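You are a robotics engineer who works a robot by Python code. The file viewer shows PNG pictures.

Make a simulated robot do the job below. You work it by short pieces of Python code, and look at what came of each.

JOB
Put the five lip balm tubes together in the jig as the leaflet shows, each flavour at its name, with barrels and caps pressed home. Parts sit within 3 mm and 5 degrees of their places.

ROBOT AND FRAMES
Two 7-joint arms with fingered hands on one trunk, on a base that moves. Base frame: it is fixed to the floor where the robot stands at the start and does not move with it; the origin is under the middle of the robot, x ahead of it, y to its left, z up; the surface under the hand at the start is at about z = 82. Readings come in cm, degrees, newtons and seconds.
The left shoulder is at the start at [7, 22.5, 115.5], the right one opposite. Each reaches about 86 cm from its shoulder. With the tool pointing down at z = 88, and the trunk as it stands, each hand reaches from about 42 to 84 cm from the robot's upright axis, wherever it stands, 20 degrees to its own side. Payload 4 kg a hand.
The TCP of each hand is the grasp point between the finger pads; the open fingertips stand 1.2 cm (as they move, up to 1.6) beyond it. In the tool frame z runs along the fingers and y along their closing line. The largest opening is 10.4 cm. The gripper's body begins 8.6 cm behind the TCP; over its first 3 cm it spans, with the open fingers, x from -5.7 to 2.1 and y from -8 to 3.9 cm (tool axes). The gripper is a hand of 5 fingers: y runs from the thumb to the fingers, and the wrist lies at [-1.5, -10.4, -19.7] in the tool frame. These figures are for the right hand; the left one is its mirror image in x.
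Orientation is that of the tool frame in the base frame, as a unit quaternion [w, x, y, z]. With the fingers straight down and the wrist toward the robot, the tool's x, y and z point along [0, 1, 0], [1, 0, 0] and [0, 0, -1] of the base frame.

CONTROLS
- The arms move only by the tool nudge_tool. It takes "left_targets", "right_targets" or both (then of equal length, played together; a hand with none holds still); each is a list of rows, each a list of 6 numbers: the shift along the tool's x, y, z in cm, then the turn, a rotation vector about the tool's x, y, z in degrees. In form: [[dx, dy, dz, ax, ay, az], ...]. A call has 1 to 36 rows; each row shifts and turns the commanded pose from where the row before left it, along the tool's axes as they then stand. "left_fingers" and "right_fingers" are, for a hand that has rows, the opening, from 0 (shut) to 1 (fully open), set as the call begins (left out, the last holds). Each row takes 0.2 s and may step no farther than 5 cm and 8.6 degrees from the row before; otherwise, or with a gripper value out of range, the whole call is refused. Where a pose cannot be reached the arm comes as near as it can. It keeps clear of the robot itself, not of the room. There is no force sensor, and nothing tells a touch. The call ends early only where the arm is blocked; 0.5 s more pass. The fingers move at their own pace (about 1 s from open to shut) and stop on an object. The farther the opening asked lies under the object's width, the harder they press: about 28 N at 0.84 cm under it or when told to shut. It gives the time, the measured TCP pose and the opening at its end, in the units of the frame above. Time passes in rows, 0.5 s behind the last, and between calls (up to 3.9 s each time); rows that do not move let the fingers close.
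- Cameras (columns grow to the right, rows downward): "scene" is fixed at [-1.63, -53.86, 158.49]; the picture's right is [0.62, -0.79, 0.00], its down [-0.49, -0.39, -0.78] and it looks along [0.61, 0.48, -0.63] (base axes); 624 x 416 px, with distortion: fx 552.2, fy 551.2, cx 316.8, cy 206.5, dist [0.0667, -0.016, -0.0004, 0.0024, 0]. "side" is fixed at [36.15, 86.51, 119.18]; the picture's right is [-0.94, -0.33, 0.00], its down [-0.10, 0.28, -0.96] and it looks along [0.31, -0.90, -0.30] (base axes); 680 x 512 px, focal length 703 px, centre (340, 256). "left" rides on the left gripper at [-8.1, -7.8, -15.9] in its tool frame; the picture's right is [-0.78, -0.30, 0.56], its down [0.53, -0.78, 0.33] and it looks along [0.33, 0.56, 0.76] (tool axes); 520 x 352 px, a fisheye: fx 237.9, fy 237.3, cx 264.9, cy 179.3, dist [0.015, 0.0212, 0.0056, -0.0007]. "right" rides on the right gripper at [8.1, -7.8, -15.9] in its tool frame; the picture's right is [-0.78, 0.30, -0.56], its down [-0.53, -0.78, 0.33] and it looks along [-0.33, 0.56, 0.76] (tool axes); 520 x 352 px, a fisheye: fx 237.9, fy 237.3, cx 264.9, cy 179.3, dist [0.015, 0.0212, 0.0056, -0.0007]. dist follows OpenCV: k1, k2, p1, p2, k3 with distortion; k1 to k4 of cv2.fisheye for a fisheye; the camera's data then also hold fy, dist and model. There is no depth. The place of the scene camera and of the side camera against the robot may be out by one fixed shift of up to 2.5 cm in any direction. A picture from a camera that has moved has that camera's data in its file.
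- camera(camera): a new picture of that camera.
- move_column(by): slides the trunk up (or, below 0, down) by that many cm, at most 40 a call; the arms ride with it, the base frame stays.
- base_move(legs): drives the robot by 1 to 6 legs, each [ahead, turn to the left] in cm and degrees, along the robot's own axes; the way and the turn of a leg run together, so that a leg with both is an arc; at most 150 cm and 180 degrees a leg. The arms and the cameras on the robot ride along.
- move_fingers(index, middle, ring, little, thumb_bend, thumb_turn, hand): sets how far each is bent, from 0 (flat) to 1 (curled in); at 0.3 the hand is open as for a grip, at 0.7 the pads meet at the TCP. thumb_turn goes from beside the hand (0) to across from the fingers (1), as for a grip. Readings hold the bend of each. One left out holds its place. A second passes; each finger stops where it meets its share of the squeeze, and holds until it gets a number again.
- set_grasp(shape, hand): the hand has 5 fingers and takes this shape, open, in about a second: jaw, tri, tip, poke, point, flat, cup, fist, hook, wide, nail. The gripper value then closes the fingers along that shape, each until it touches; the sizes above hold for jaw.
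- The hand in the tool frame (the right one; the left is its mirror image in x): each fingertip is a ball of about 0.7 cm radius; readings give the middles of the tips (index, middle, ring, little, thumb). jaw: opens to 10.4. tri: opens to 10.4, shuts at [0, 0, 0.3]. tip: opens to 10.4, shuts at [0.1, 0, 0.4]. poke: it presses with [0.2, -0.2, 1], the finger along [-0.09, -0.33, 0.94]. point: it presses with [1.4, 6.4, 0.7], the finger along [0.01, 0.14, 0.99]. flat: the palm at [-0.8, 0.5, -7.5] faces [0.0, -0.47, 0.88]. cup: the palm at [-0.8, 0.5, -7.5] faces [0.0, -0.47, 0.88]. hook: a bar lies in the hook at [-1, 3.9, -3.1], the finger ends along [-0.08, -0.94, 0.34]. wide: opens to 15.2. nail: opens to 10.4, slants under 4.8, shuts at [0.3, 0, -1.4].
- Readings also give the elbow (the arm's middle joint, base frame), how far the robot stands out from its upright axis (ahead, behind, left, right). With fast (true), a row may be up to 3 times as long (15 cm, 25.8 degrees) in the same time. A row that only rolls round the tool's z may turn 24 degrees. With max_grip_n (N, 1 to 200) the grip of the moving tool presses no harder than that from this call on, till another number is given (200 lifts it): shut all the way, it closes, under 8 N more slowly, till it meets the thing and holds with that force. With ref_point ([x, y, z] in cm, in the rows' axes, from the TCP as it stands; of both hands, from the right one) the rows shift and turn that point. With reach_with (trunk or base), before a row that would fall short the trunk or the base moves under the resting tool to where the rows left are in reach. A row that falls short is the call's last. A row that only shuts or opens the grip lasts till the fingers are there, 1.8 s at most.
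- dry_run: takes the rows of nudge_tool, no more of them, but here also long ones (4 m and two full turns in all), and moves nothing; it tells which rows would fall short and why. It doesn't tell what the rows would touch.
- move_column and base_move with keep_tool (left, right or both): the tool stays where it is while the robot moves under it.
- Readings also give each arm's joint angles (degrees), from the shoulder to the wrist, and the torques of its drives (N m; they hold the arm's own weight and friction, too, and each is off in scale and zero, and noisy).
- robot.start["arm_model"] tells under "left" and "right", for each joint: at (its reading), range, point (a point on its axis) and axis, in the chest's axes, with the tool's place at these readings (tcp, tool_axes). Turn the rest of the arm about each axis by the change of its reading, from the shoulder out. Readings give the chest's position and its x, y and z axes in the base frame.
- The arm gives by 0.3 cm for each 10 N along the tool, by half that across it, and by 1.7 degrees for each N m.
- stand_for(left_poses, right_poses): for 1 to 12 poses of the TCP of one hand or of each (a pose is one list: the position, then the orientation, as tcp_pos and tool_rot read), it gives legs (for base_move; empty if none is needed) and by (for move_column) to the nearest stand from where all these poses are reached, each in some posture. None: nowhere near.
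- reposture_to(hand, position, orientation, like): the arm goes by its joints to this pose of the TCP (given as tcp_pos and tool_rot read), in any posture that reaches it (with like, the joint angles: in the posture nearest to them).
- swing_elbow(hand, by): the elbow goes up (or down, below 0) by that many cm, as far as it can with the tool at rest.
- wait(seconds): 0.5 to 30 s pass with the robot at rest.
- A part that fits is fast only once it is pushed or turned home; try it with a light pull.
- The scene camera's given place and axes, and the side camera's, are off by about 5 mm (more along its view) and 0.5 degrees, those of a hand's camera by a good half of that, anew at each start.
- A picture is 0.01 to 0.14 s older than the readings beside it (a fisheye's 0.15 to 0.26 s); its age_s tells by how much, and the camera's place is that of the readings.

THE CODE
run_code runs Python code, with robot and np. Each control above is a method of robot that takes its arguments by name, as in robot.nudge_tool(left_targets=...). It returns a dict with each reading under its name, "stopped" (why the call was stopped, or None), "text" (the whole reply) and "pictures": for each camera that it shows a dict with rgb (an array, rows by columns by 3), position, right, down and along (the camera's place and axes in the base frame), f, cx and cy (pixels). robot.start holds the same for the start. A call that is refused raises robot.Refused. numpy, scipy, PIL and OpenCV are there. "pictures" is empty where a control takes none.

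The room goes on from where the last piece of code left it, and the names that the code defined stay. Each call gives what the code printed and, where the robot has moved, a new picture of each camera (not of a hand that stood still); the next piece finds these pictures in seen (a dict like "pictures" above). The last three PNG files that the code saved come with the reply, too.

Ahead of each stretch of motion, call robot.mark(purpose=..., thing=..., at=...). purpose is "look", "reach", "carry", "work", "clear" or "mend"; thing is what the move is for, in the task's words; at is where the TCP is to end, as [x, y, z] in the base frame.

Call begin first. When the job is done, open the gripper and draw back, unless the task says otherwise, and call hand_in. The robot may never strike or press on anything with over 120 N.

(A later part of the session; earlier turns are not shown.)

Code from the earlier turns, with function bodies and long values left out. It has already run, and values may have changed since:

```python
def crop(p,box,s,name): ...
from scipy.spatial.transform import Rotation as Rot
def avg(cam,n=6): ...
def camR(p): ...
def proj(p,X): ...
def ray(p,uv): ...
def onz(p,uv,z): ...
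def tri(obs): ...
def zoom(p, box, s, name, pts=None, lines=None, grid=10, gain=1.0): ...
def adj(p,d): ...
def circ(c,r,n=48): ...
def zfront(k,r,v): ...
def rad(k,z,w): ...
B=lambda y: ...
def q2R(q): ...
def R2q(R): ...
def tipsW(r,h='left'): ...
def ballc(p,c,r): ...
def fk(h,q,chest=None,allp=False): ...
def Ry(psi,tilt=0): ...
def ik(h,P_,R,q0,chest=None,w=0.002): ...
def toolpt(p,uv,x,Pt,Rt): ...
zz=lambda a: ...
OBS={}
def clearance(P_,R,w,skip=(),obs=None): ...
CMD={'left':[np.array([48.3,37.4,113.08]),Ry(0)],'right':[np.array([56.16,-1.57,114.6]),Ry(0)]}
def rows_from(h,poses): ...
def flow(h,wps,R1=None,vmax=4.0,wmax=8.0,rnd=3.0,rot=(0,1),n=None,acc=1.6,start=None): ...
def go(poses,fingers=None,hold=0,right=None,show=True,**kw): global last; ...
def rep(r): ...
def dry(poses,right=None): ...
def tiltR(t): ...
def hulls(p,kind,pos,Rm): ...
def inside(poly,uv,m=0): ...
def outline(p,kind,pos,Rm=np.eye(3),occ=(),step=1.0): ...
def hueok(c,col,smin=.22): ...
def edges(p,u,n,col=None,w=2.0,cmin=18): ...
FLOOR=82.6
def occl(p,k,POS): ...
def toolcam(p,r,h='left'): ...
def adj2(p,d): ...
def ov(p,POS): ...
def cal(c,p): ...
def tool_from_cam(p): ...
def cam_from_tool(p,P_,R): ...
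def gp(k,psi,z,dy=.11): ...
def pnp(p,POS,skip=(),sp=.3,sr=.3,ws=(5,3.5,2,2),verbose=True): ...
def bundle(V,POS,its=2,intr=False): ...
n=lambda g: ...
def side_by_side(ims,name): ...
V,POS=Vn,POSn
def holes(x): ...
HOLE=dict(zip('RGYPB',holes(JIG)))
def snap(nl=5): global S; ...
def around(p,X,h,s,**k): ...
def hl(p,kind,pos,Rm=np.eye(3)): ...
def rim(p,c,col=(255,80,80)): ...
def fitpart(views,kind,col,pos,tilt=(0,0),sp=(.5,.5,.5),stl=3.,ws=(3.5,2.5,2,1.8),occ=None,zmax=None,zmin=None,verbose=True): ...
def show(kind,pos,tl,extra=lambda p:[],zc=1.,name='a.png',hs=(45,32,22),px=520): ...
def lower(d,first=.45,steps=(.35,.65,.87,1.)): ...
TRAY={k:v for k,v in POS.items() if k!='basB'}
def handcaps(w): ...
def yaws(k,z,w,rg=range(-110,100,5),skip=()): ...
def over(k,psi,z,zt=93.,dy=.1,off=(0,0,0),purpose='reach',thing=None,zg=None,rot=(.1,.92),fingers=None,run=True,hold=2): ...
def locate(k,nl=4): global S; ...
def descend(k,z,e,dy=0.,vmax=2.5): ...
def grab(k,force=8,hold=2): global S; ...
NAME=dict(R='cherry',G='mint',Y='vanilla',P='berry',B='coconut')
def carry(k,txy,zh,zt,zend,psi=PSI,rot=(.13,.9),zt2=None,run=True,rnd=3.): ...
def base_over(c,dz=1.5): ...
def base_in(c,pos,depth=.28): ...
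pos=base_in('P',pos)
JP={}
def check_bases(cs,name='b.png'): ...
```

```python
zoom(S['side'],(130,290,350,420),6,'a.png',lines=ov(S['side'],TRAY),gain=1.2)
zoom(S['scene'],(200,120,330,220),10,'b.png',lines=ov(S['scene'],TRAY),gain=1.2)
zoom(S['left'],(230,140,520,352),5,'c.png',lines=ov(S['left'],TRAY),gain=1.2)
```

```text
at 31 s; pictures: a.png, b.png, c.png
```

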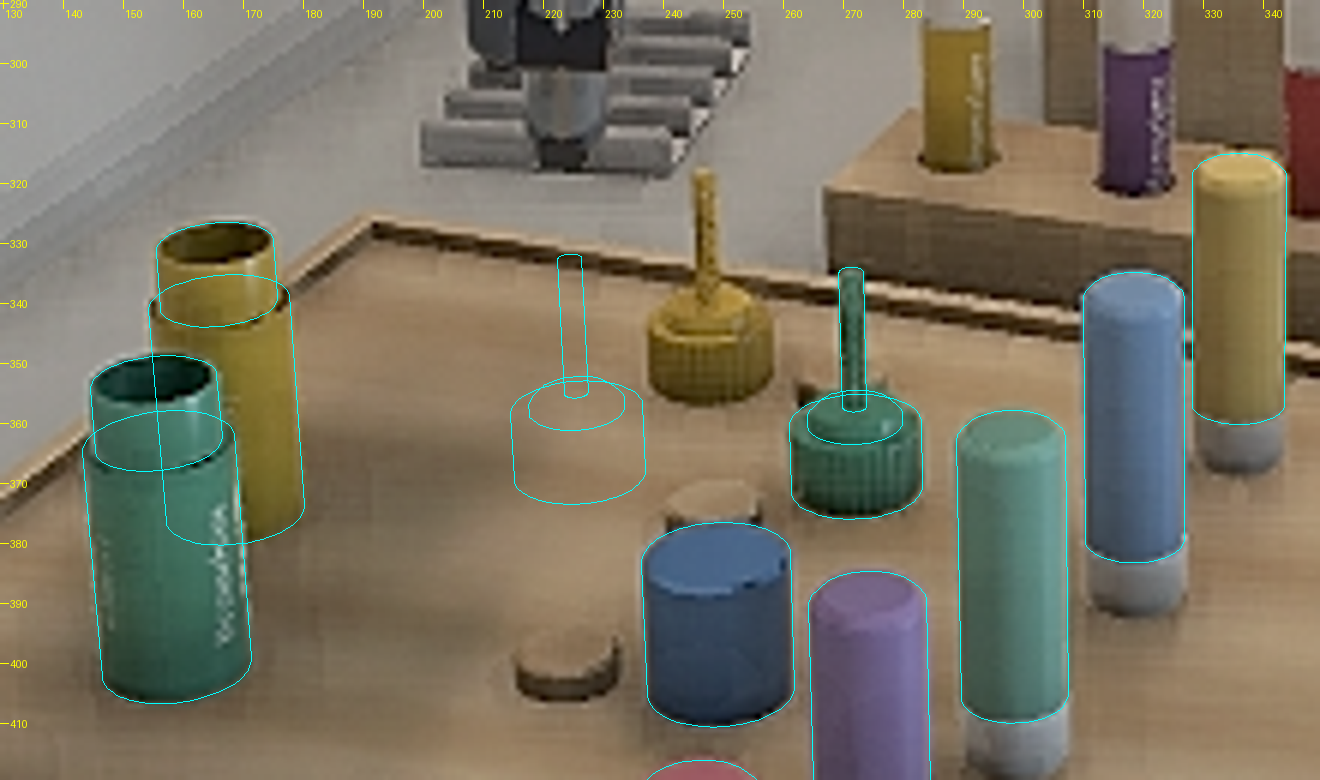

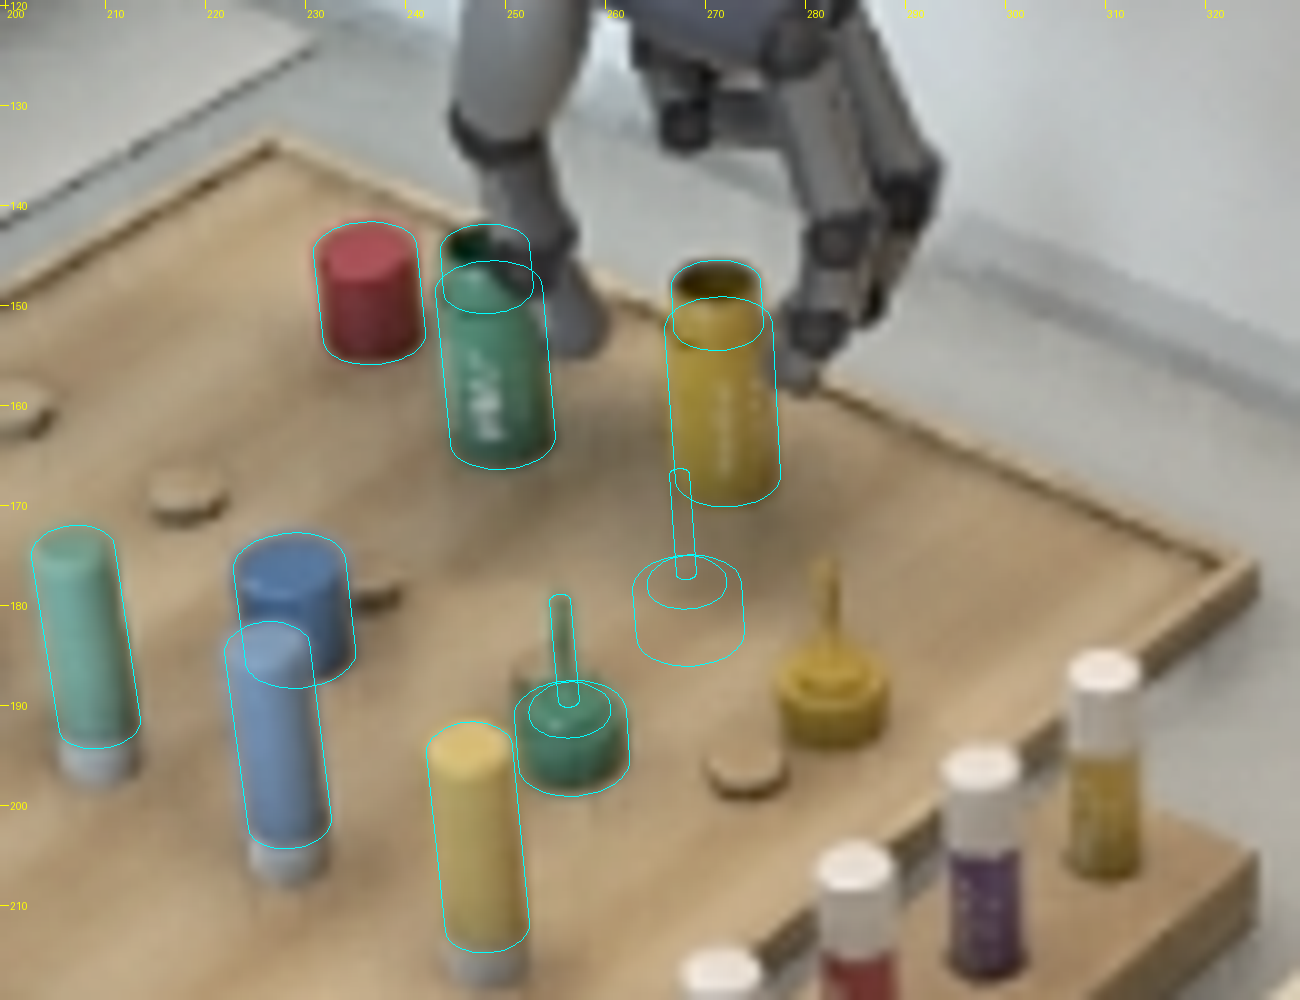

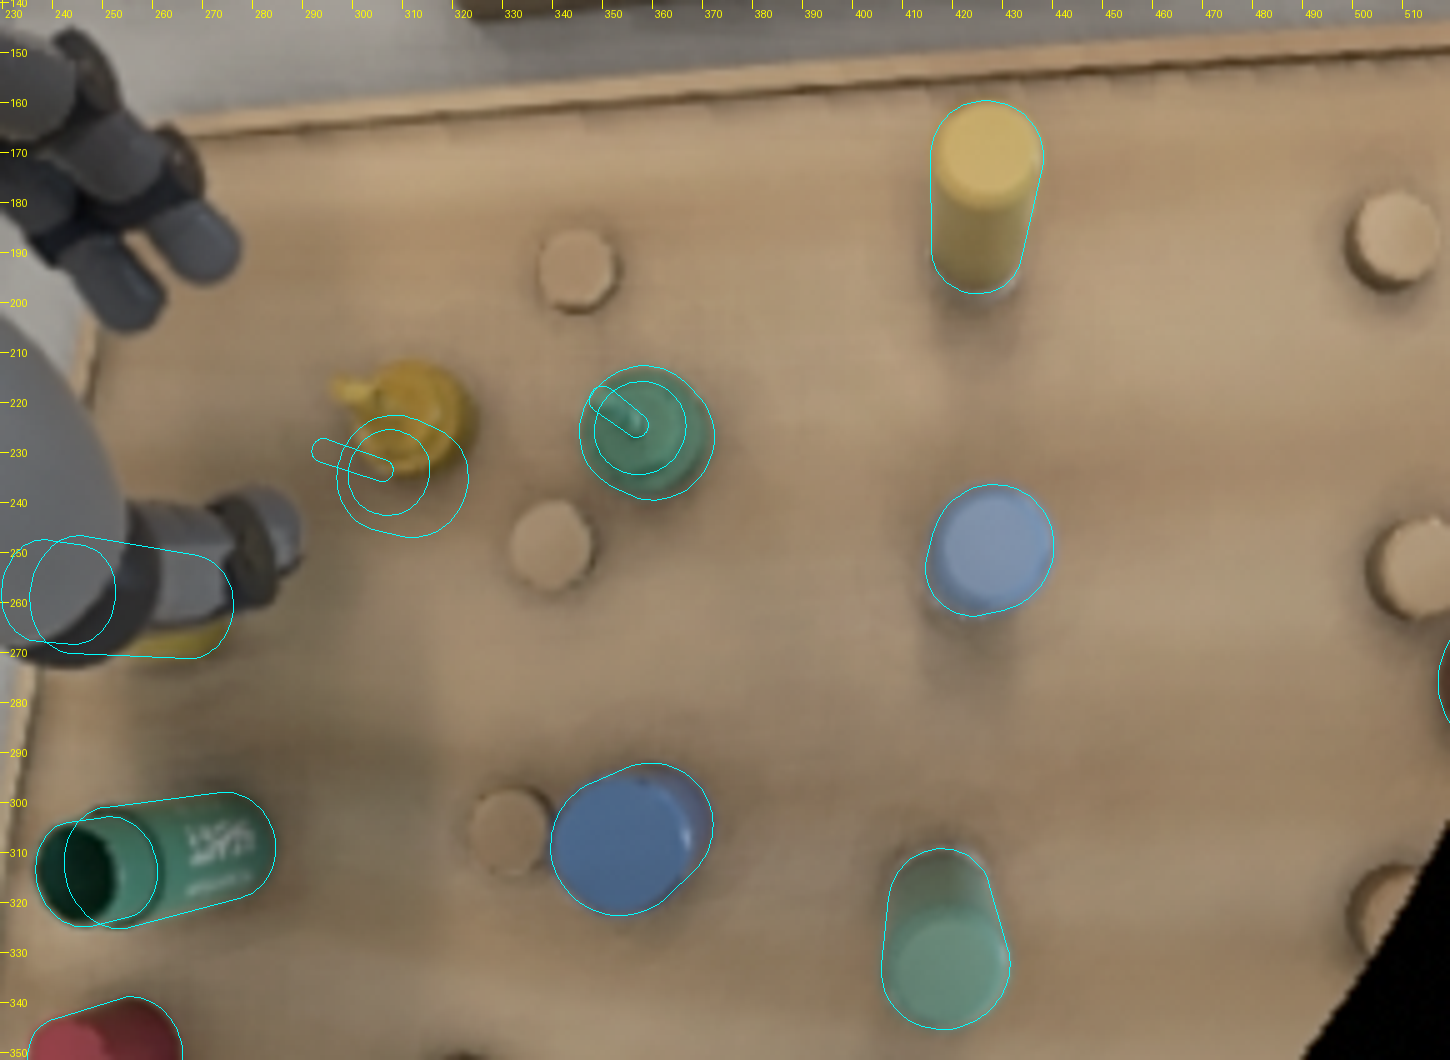

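```python
r=robot.wait(seconds=1.0);last=r;rep(r)
TRAY.pop('basY')
S={'left':pnp(cam_from_tool(avg('left',4),*CMD['left']),TRAY),'side':cal('side',avg('side',1)),'scene':cal('scene',avg('scene',1))}
zoom(S['side'],(130,290,350,420),6,'a.png',lines=ov(S['side'],TRAY),gain=1.2)
zoom(S['scene'],(200,120,330,220),10,'b.png',lines=ov(S['scene'],TRAY),gain=1.2)
zoom(S['left'],(230,140,520,352),5,'c.png',lines=ov(S['left'],TRAY),gain=1.2)
```

```text
t 32.4 cmd [72.27 21.25 91.3 ] err [ 0.13 -0.07  0.27] [ 0.1 -0.1  0.1] w 3.38 stop None
   tips [[-0.93, 2.38, 0.34], [0.83, 2.44, 0.33], [0.0, -2.59, 0.22]] q [84.0, 26.5, -84.4, 39.1, 112.6, -62.4, -52.0] tq [18.87, 0.55, 3.88, -0.05, 0.65, 0.43, 0.12] chest 115.81
pnp n 309 med 0.113 d [ 0.3  -0.4   0.07  0.34 -0.13  0.29 -0.07]
at 32 s; pictures: scene, side, a.png, b.png, c.png
```

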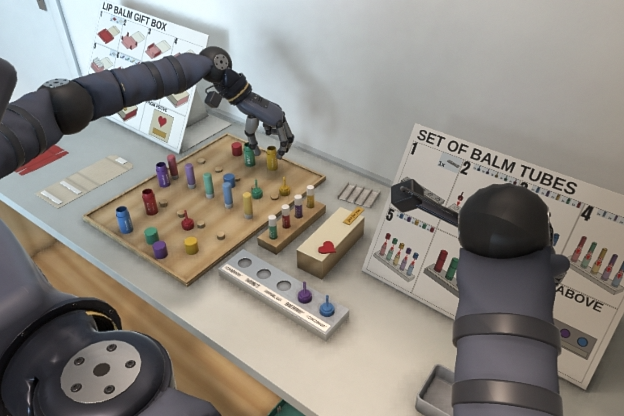

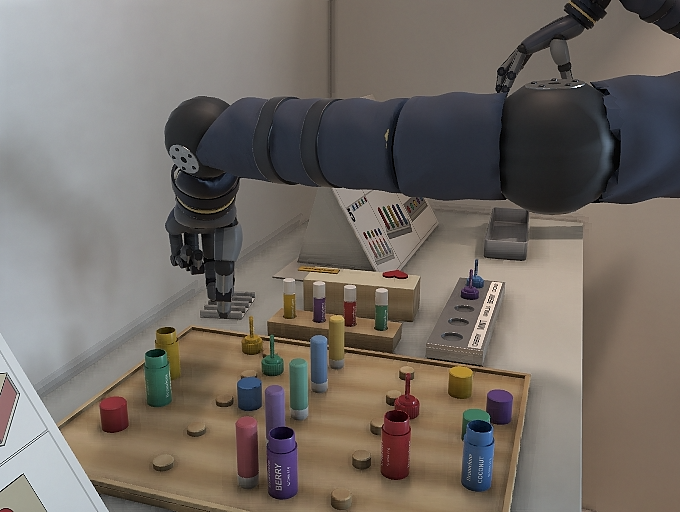

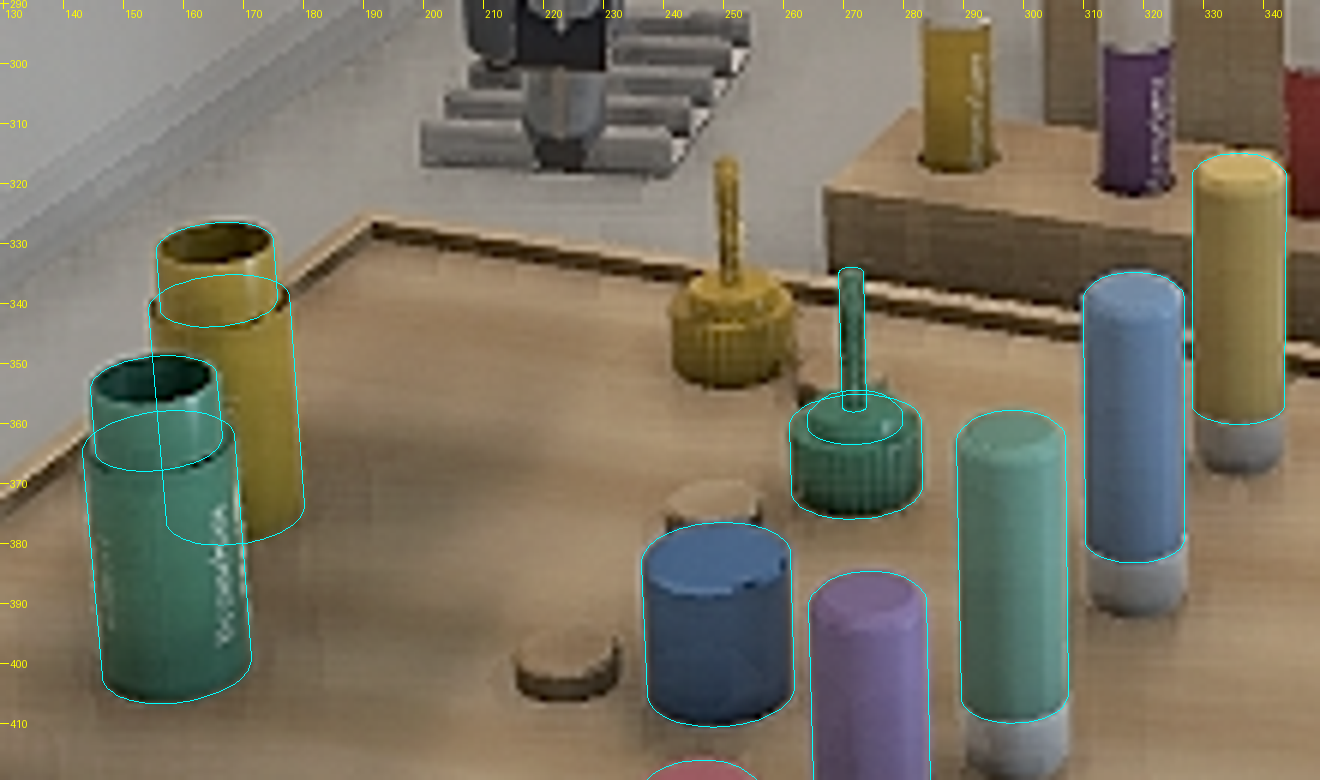

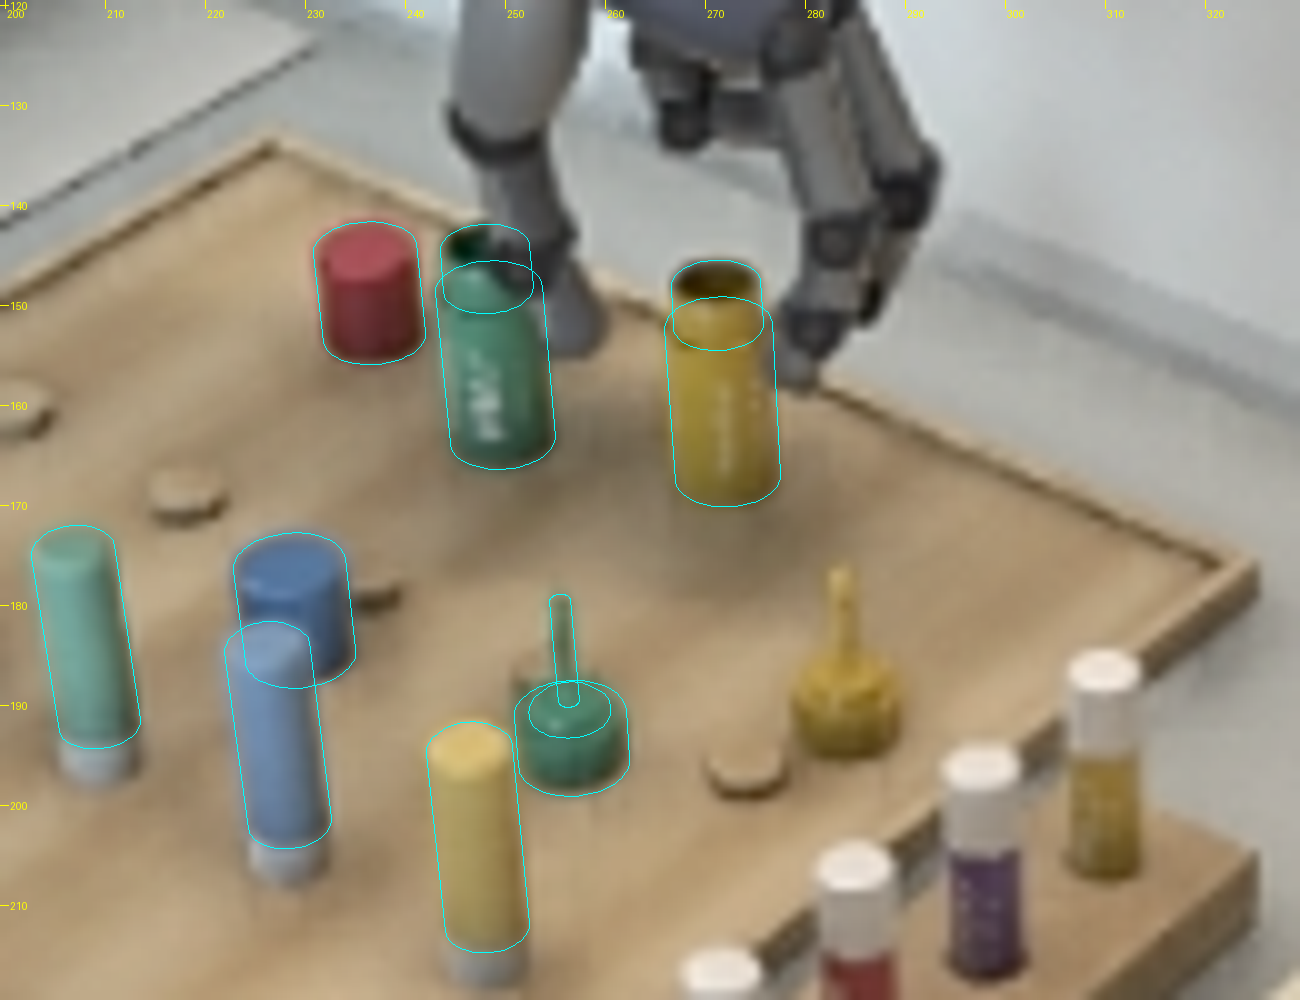

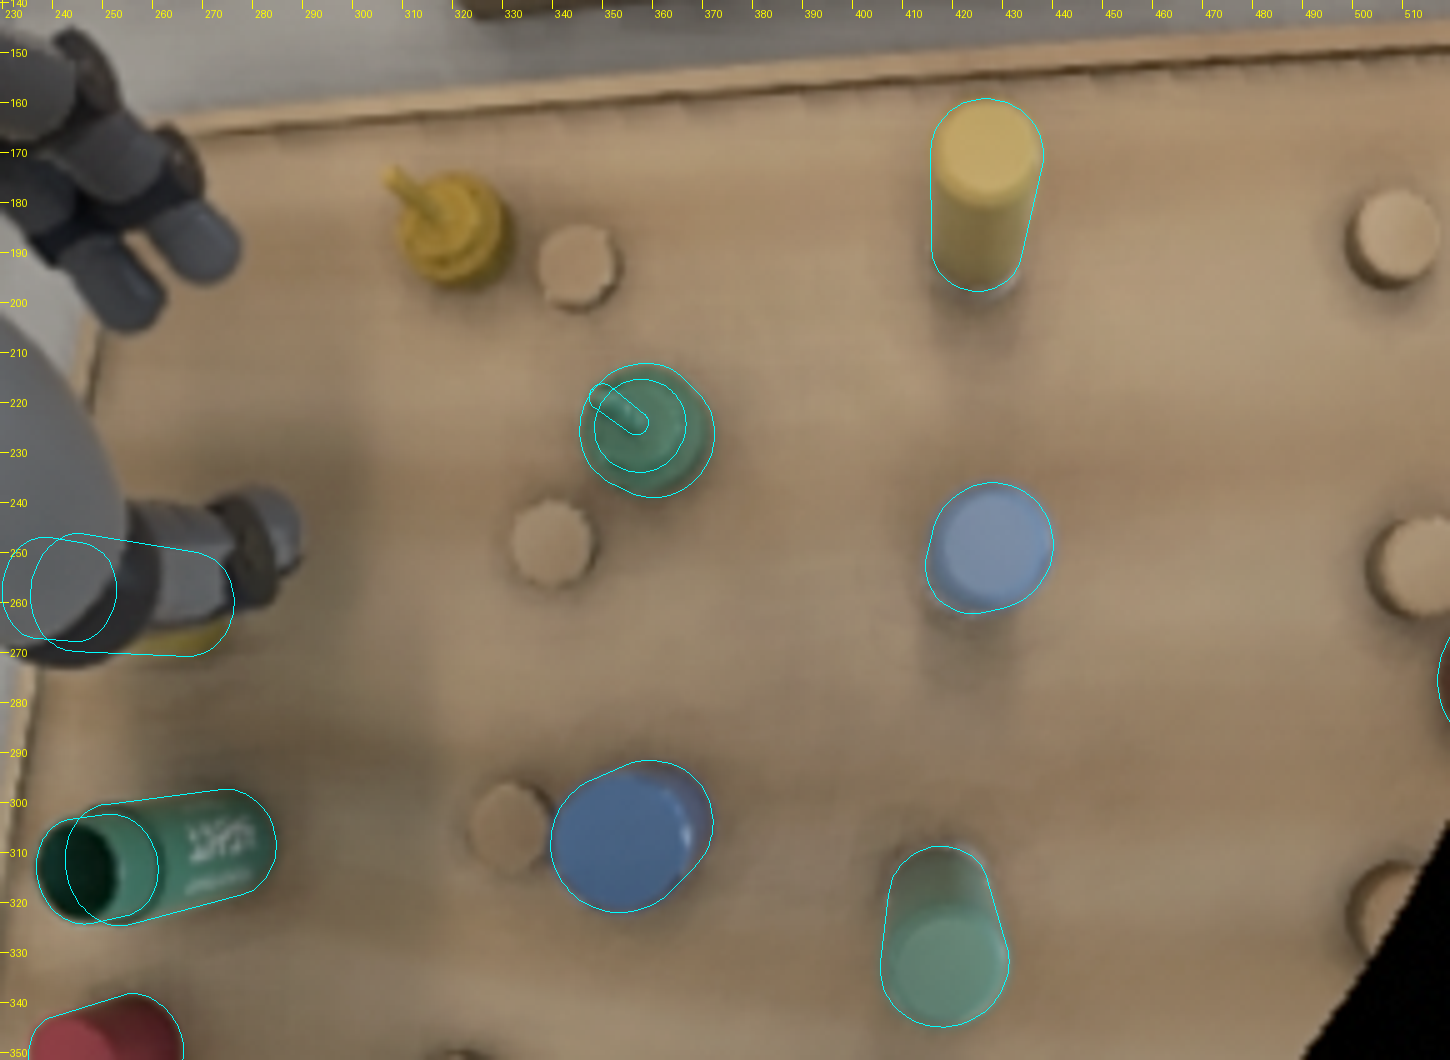

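```python
g=onz(S['left'],(319,185),84)[0];print(g)
pos,tl=fitpart([S['left'],S['side'],S['scene']],'bas','Y',np.r_[g[:2],FLOOR],sp=(.5,.5,.02),stl=.5)
POS['basY']=np.r_[pos[:2],FLOOR];TRAY['basY']=POS['basY'];OBS['basY']=[(*pos[:2],1.3,84.2),(*pos[:2],.25,87.2)]
for k,uv in (('p5',(344.5,192.5)),('p4',(339.7,248))):print(k,onz(S['left'],uv,83.1),OBS[k])
yaws('basY',84.1,3.4,range(-90,90,5))
show('bas',pos,tl)
```

```text
[71.66235024 15.77805363 84.        ]
basY pos [71.66 15.7  82.61] tilt [-0.7 -0.3] sd [0.02 0.02 0.02 0.47 0.43] n [125, 136, 55] med 0.16
p5 [[68.91285749 16.38499705 83.1       ]] [(np.float64(68.82376754245243), np.float64(16.43244599905156), 0.9, np.float64(83.09578599772948))]
p4 [[68.77691527 22.37908378 83.1       ]] [(np.float64(68.78665921846515), np.float64(22.44723504058054), 0.9, np.float64(83.09132634075246))]
basY -90:0.2 -85:0.2 -80:0.2 -75:0.2 -70:0.1 -65:0.1 -60:0.2 -55:0.2 -50:0.2 -45:0.0 -40:-0.1 -35:-0.2 -30:-0.2 -25:-0.2 -20:-0.2 -15:-0.2 -10:-0.2 -5:-0.2 0:-0.2 5:-0.2 10:-0.1 15:0.0 20:0.2 25:0.3 30:0.5 35:0.7 40:0.9 45:0.9 50:0.8 55:0.7 60:0.6 65:0.5 70:0.4 75:0.3 80:0.3 85:0.3
at 32 s; pictures: a.png
```

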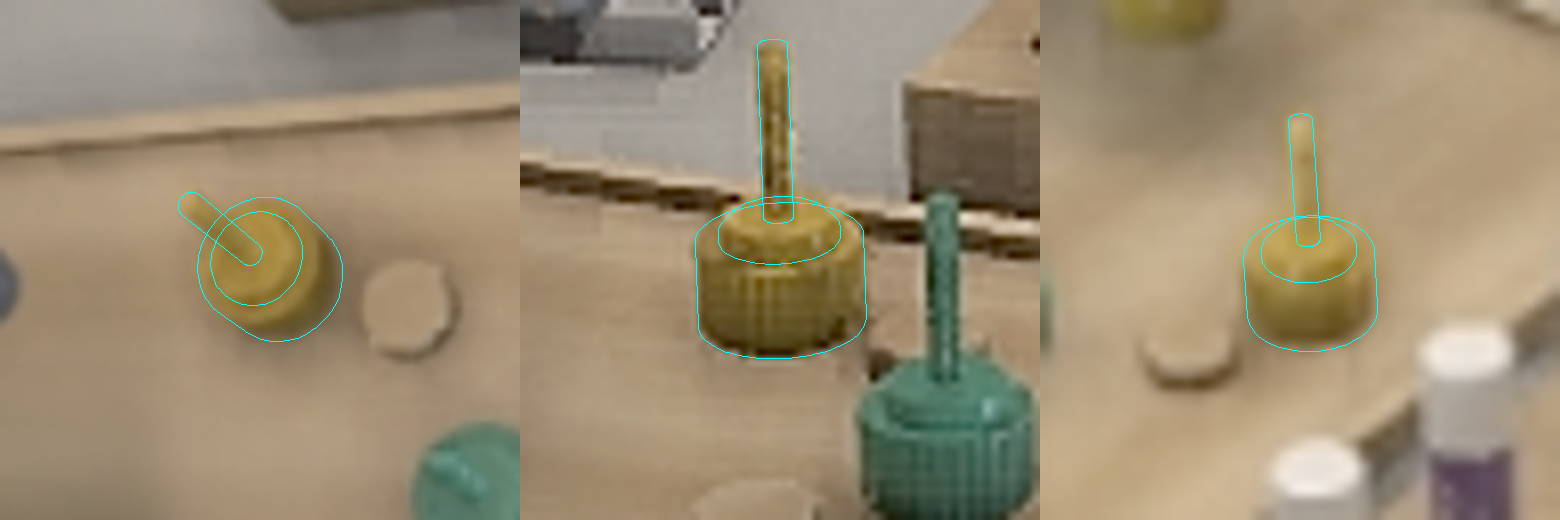

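```python
a,b=tool_from_cam(S['left']);e=a-CMD['left'][0];print(e)
g=gp('basY',-54,86.6,.08)-e
pl=flow('left',[np.r_[g[:2],90.6],g],Ry(-54),vmax=2.5,acc=1.,rnd=1.5)
print(min(clearance(a+e,b,3.5,[]) for a,b in pl));dry(pl+[(g-[0,0,2.5],Ry(-54))])
robot.mark(purpose='reach',thing='vanilla twist base',at=[71.7,15.7,84.1])
r=go(pl,hold=1);e=locate('basY')
```

```text
[ 0.35115307 -0.25133578  0.07949907]
(np.float64(1.4799994454874665), 'basY')
every row is in reach
left fingertips at the last pose, as now bent (base frame): [[72.0, 13.5, 83.7], [73.5, 14.4, 83.7], [73.0, 18.0, 89.6], [73.8, 18.7, 90.3], [69.8, 18.1, 83.8]]
t 33.9 cmd [71.26 16.01 86.52] err [ 0.17 -0.08  0.02] [-0.3  0.  -0.1] w 3.38 stop None
   tips [[-0.93, 2.38, 0.34], [0.83, 2.44, 0.33], [0.0, -2.59, 0.22]] q [80.3, 25.4, -88.3, 47.0, 109.5, -52.2, -42.2] tq [18.69, 0.41, 4.73, -0.22, 0.51, 0.61, 0.1] chest 115.77
pnp n 245 med 0.156 d [ 0.22 -0.24  0.21  0.58 -0.68 -0.34 -0.28]
tool-cmd [ 0.4  -0.14  0.32] [ 0.58 -0.68 -0.34] tool-reading [ 0.23 -0.06  0.3 ]
at 34 s; pictures: scene, left, side, a.png
```

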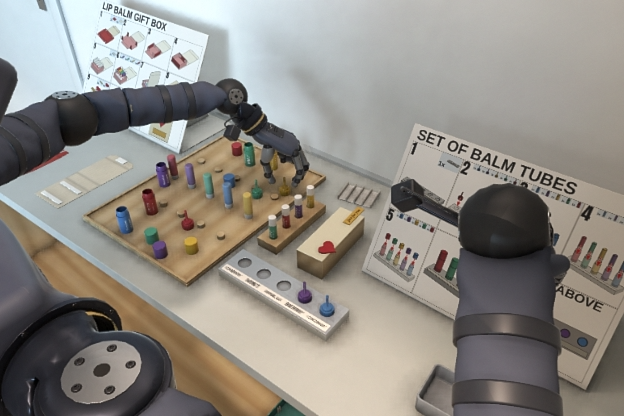

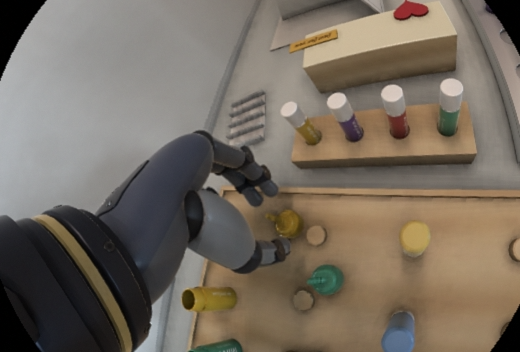

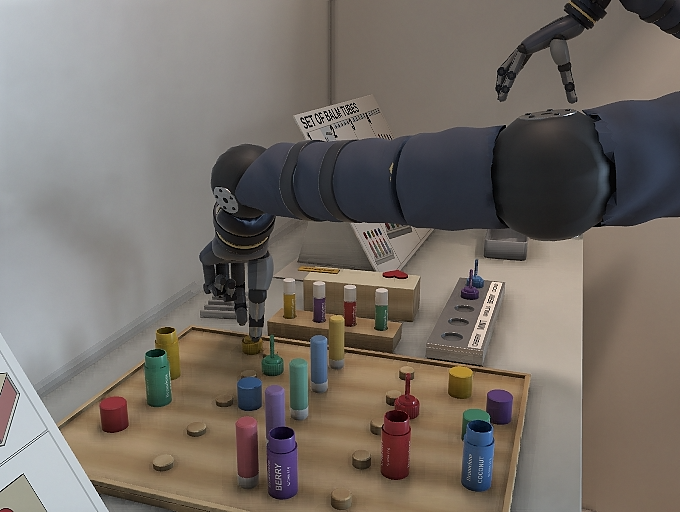

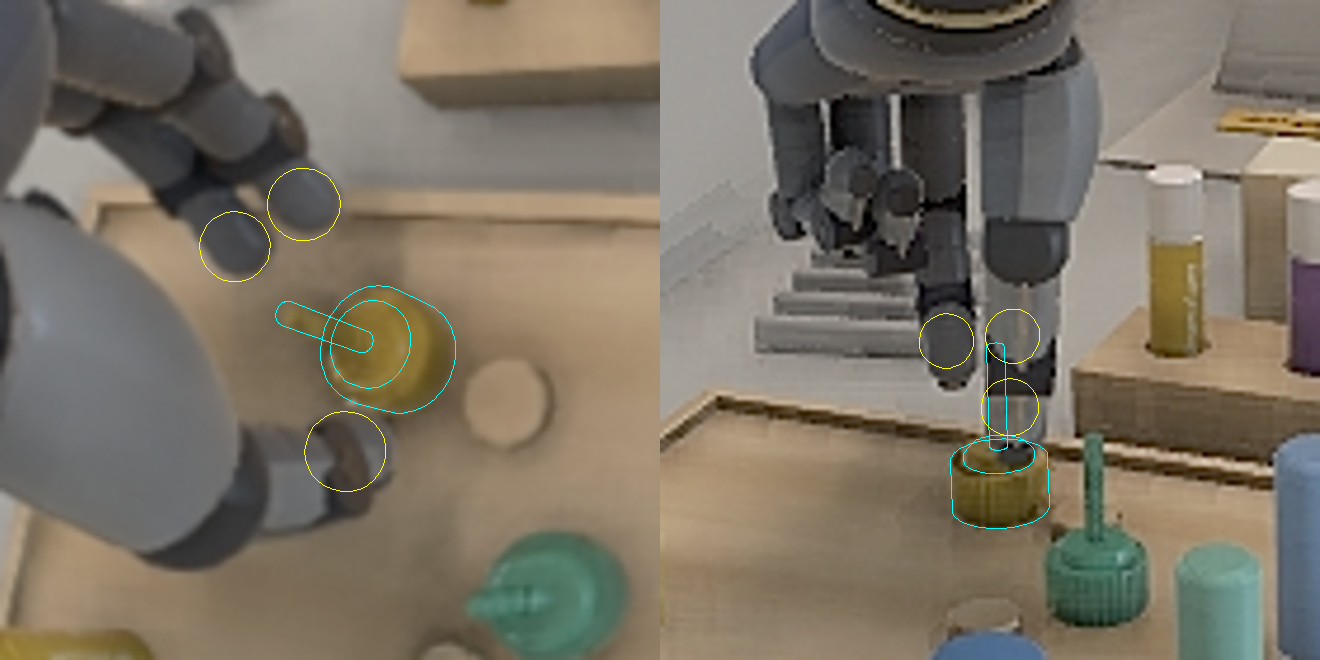

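```python
def camnow(nl=4):
    Rr=Rot.from_matrix([q2R(last['left_tool_rot']),CMD['left'][1]]).mean().as_matrix()
    return cam_from_tool(avg('left',nl),np.array(last['left_tcp_pos'])+[.15,-.08,-.1],Rr)
def locate(k,nl=4,sr=.04,sz=.03):
    global S
    S={'left':pnp(camnow(nl),TRAY,sp=np.array([.3,.3,sz]),sr=sr),'side':cal('side',avg('side',1)),'scene':cal('scene',avg('scene',1))}
    a,b=tool_from_cam(S['left']);e=a-CMD['left'][0];print('tool-cmd',np.round(e,2),np.round(np.degrees(Rot.from_matrix(b@CMD['left'][1].T).as_rotvec()),2),'tool-reading',np.round(a-last['left_tcp_pos'],2),'part in tool',np.round((POS[k]-a)@b,2))
    T=a+np.array(last['left_fingertips'])[[0,1,4]]@b.T
    side_by_side([around(S[c],POS[k]+[0,0,zc],h,260/h,lines=hl(S[c],k[:3],POS[k])+[(ballc(S[c],t,.72),(255,255,0)) for t in T],gain=1.4,grid=0) for c,h,zc in (('left',65,3),('side',60,5),('scene',35,5))],'a.png')
    return e
e=locate('basY');zoom(S['left'],(170,150,470,352),5,'b.png',lines=ov(S['left'],TRAY),gain=1.2)
```

```text
pnp n 260 med 0.172 d [ 0.01 -0.06  0.51  0.39 -0.3  -0.16 -0.21]
tool-cmd [ 0.4  -0.15  0.47] [ 0.27 -0.29 -0.23] tool-reading [ 0.24 -0.07  0.45] part in tool [-0.13  0.13  4.39]
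at 34 s; pictures: a.png, b.png
```

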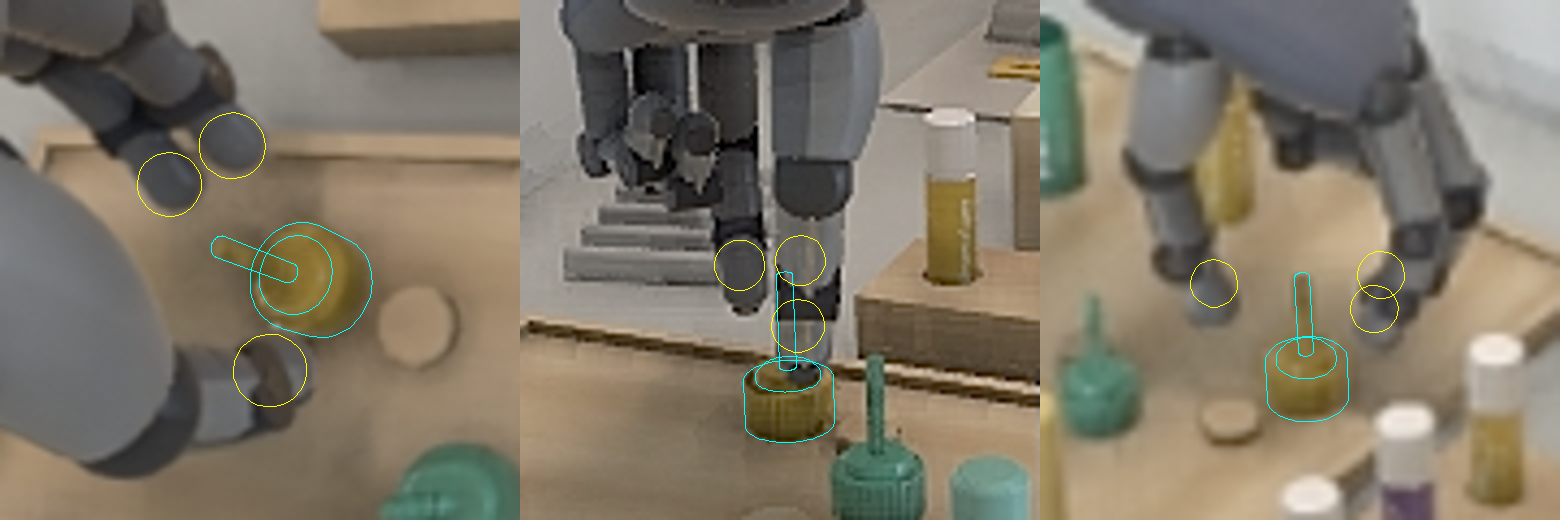

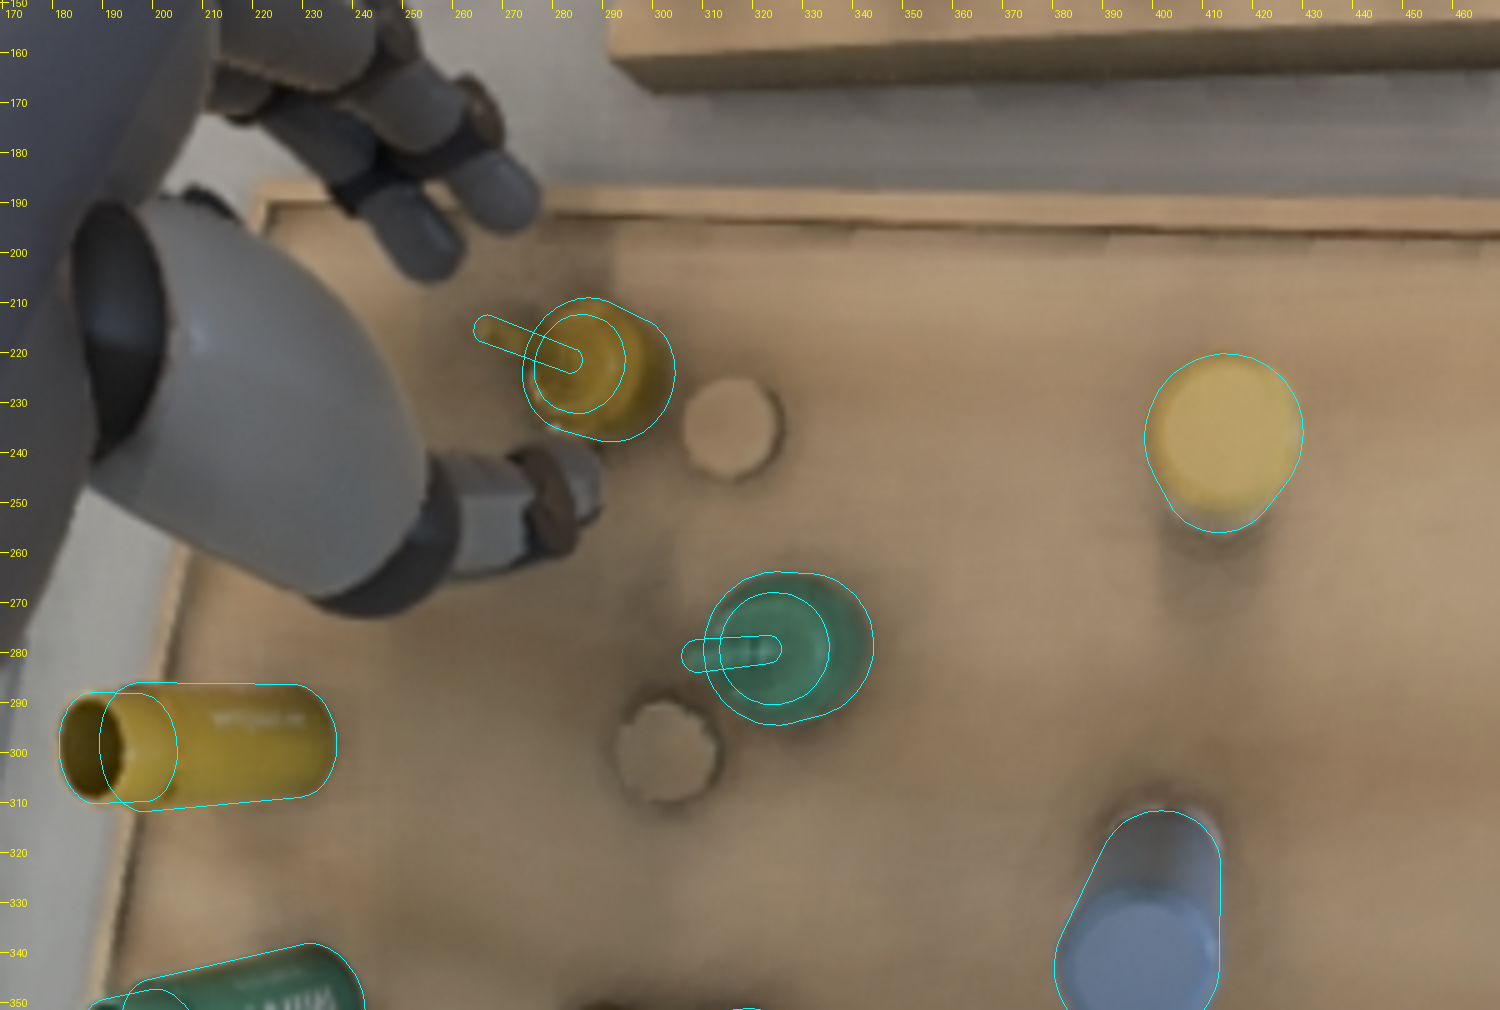

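```python
e=np.array([.33,-.15,-.02]);P0,R0=CMD['left'];g=np.r_[POS['basY'][:2],84.12]-R0[:,1]*.08-e;print(g-P0)
go(lower(g-P0,first=.3,steps=(.3,.62,.87,1.)))
a=grab('basY')
```

```text
[ 0.02115307 -0.10133578 -2.38050093]
t 35.1 cmd [71.28 15.91 84.14] err [ 0.1  -0.06  0.11] [-0.1 -0.  -0.1] w 3.38 stop None
   tips [[-0.93, 2.38, 0.34], [0.83, 2.44, 0.33], [0.0, -2.59, 0.22]] q [77.8, 24.2, -87.4, 44.7, 109.3, -50.9, -44.4] tq [18.24, 0.04, 4.4, 0.08, 0.61, 0.4, 0.07] chest 115.77
t 36.8 cmd [71.28 15.91 84.14] err [ 0.09 -0.06  0.11] [-0.1 -0.  -0.1] w 1.95 stop None
   tips [[-0.8, 1.55, 0.41], [0.94, 1.74, 0.43], [-0.05, -1.81, 0.27]] q [77.8, 24.2, -87.4, 44.7, 109.3, -50.9, -44.4] tq [18.51, 0.7, 4.12, 0.01, 0.53, 0.51, 0.08] chest 115.77
pnp n 186 med 0.134 d [ 0.11 -0.17 -0.36 -0.01 -0.97  0.03 -0.29]
tool-cmd [ 0.38 -0.16 -0.17] part in tool [-0.05  0.02  1.37]
at 37 s; pictures: scene, left, side, a.png
```

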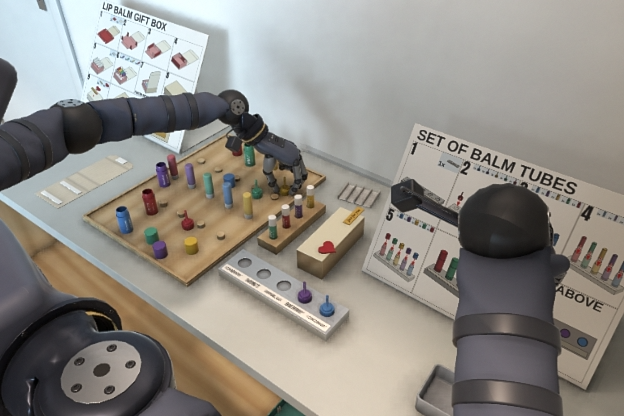

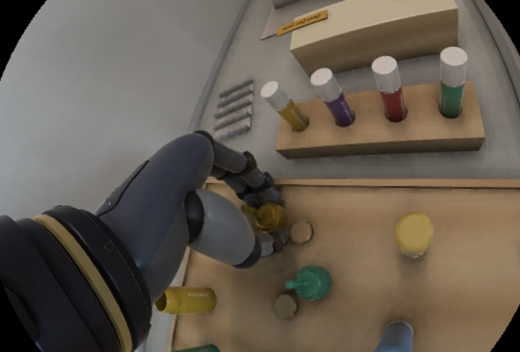

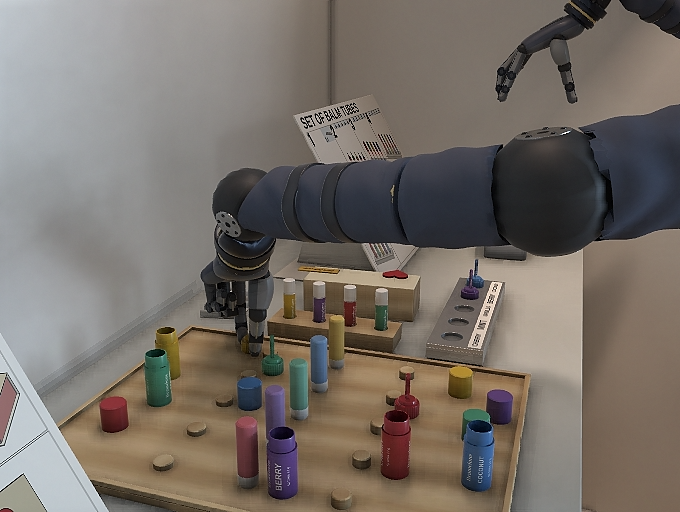

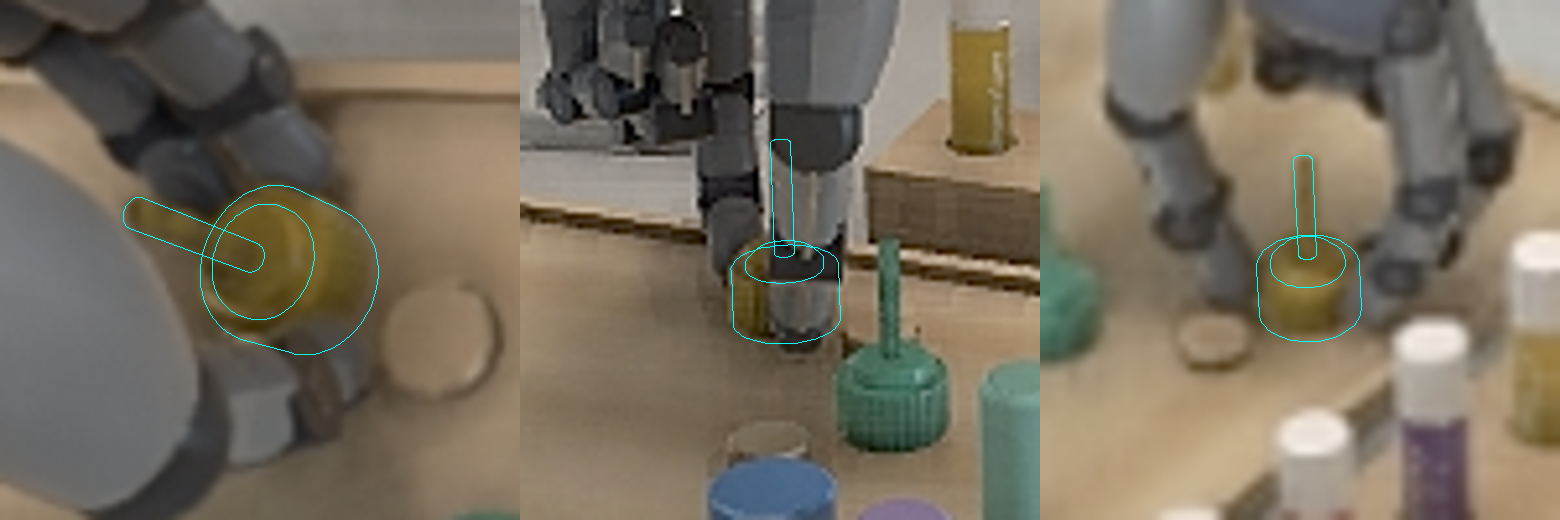

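```python
FF=np.array([.25,-.25,0.])
carry('basY',HOLE['Y'][:2],86.6,93.5,85.2,zt2=92.5)
pos,tl=base_over('Y')
```

```text
13 rows, clearance (np.float64(1.3366654613190627), 'p5')
t 40.1 cmd [48.53 -3.77 86.6 ] err [ 0.07 -0.2   0.18] [-0.   0.3 -0.3] w 1.93 stop None
   tips [[-0.89, 1.47, 0.35], [0.94, 1.74, 0.43], [-0.05, -1.81, 0.27]] q [92.5, 18.7, -109.2, 110.2, 47.3, -61.6, 82.3] tq [13.8, 0.53, 5.54, -0.23, -0.66, 0.13, 0.16] chest 115.49
basY pos [48.79 -4.05 85.28] tilt [1.4 1.6] sd [0.03 0.04 0.02 1.15 0.6 ] n [98, 90] med 0.18
off [ 0.00601087 -0.03348508  1.35550737] part-cmd [ 0.25601087 -0.28348508 -1.32377752]
at 40 s; pictures: scene, left, side, a.png
```

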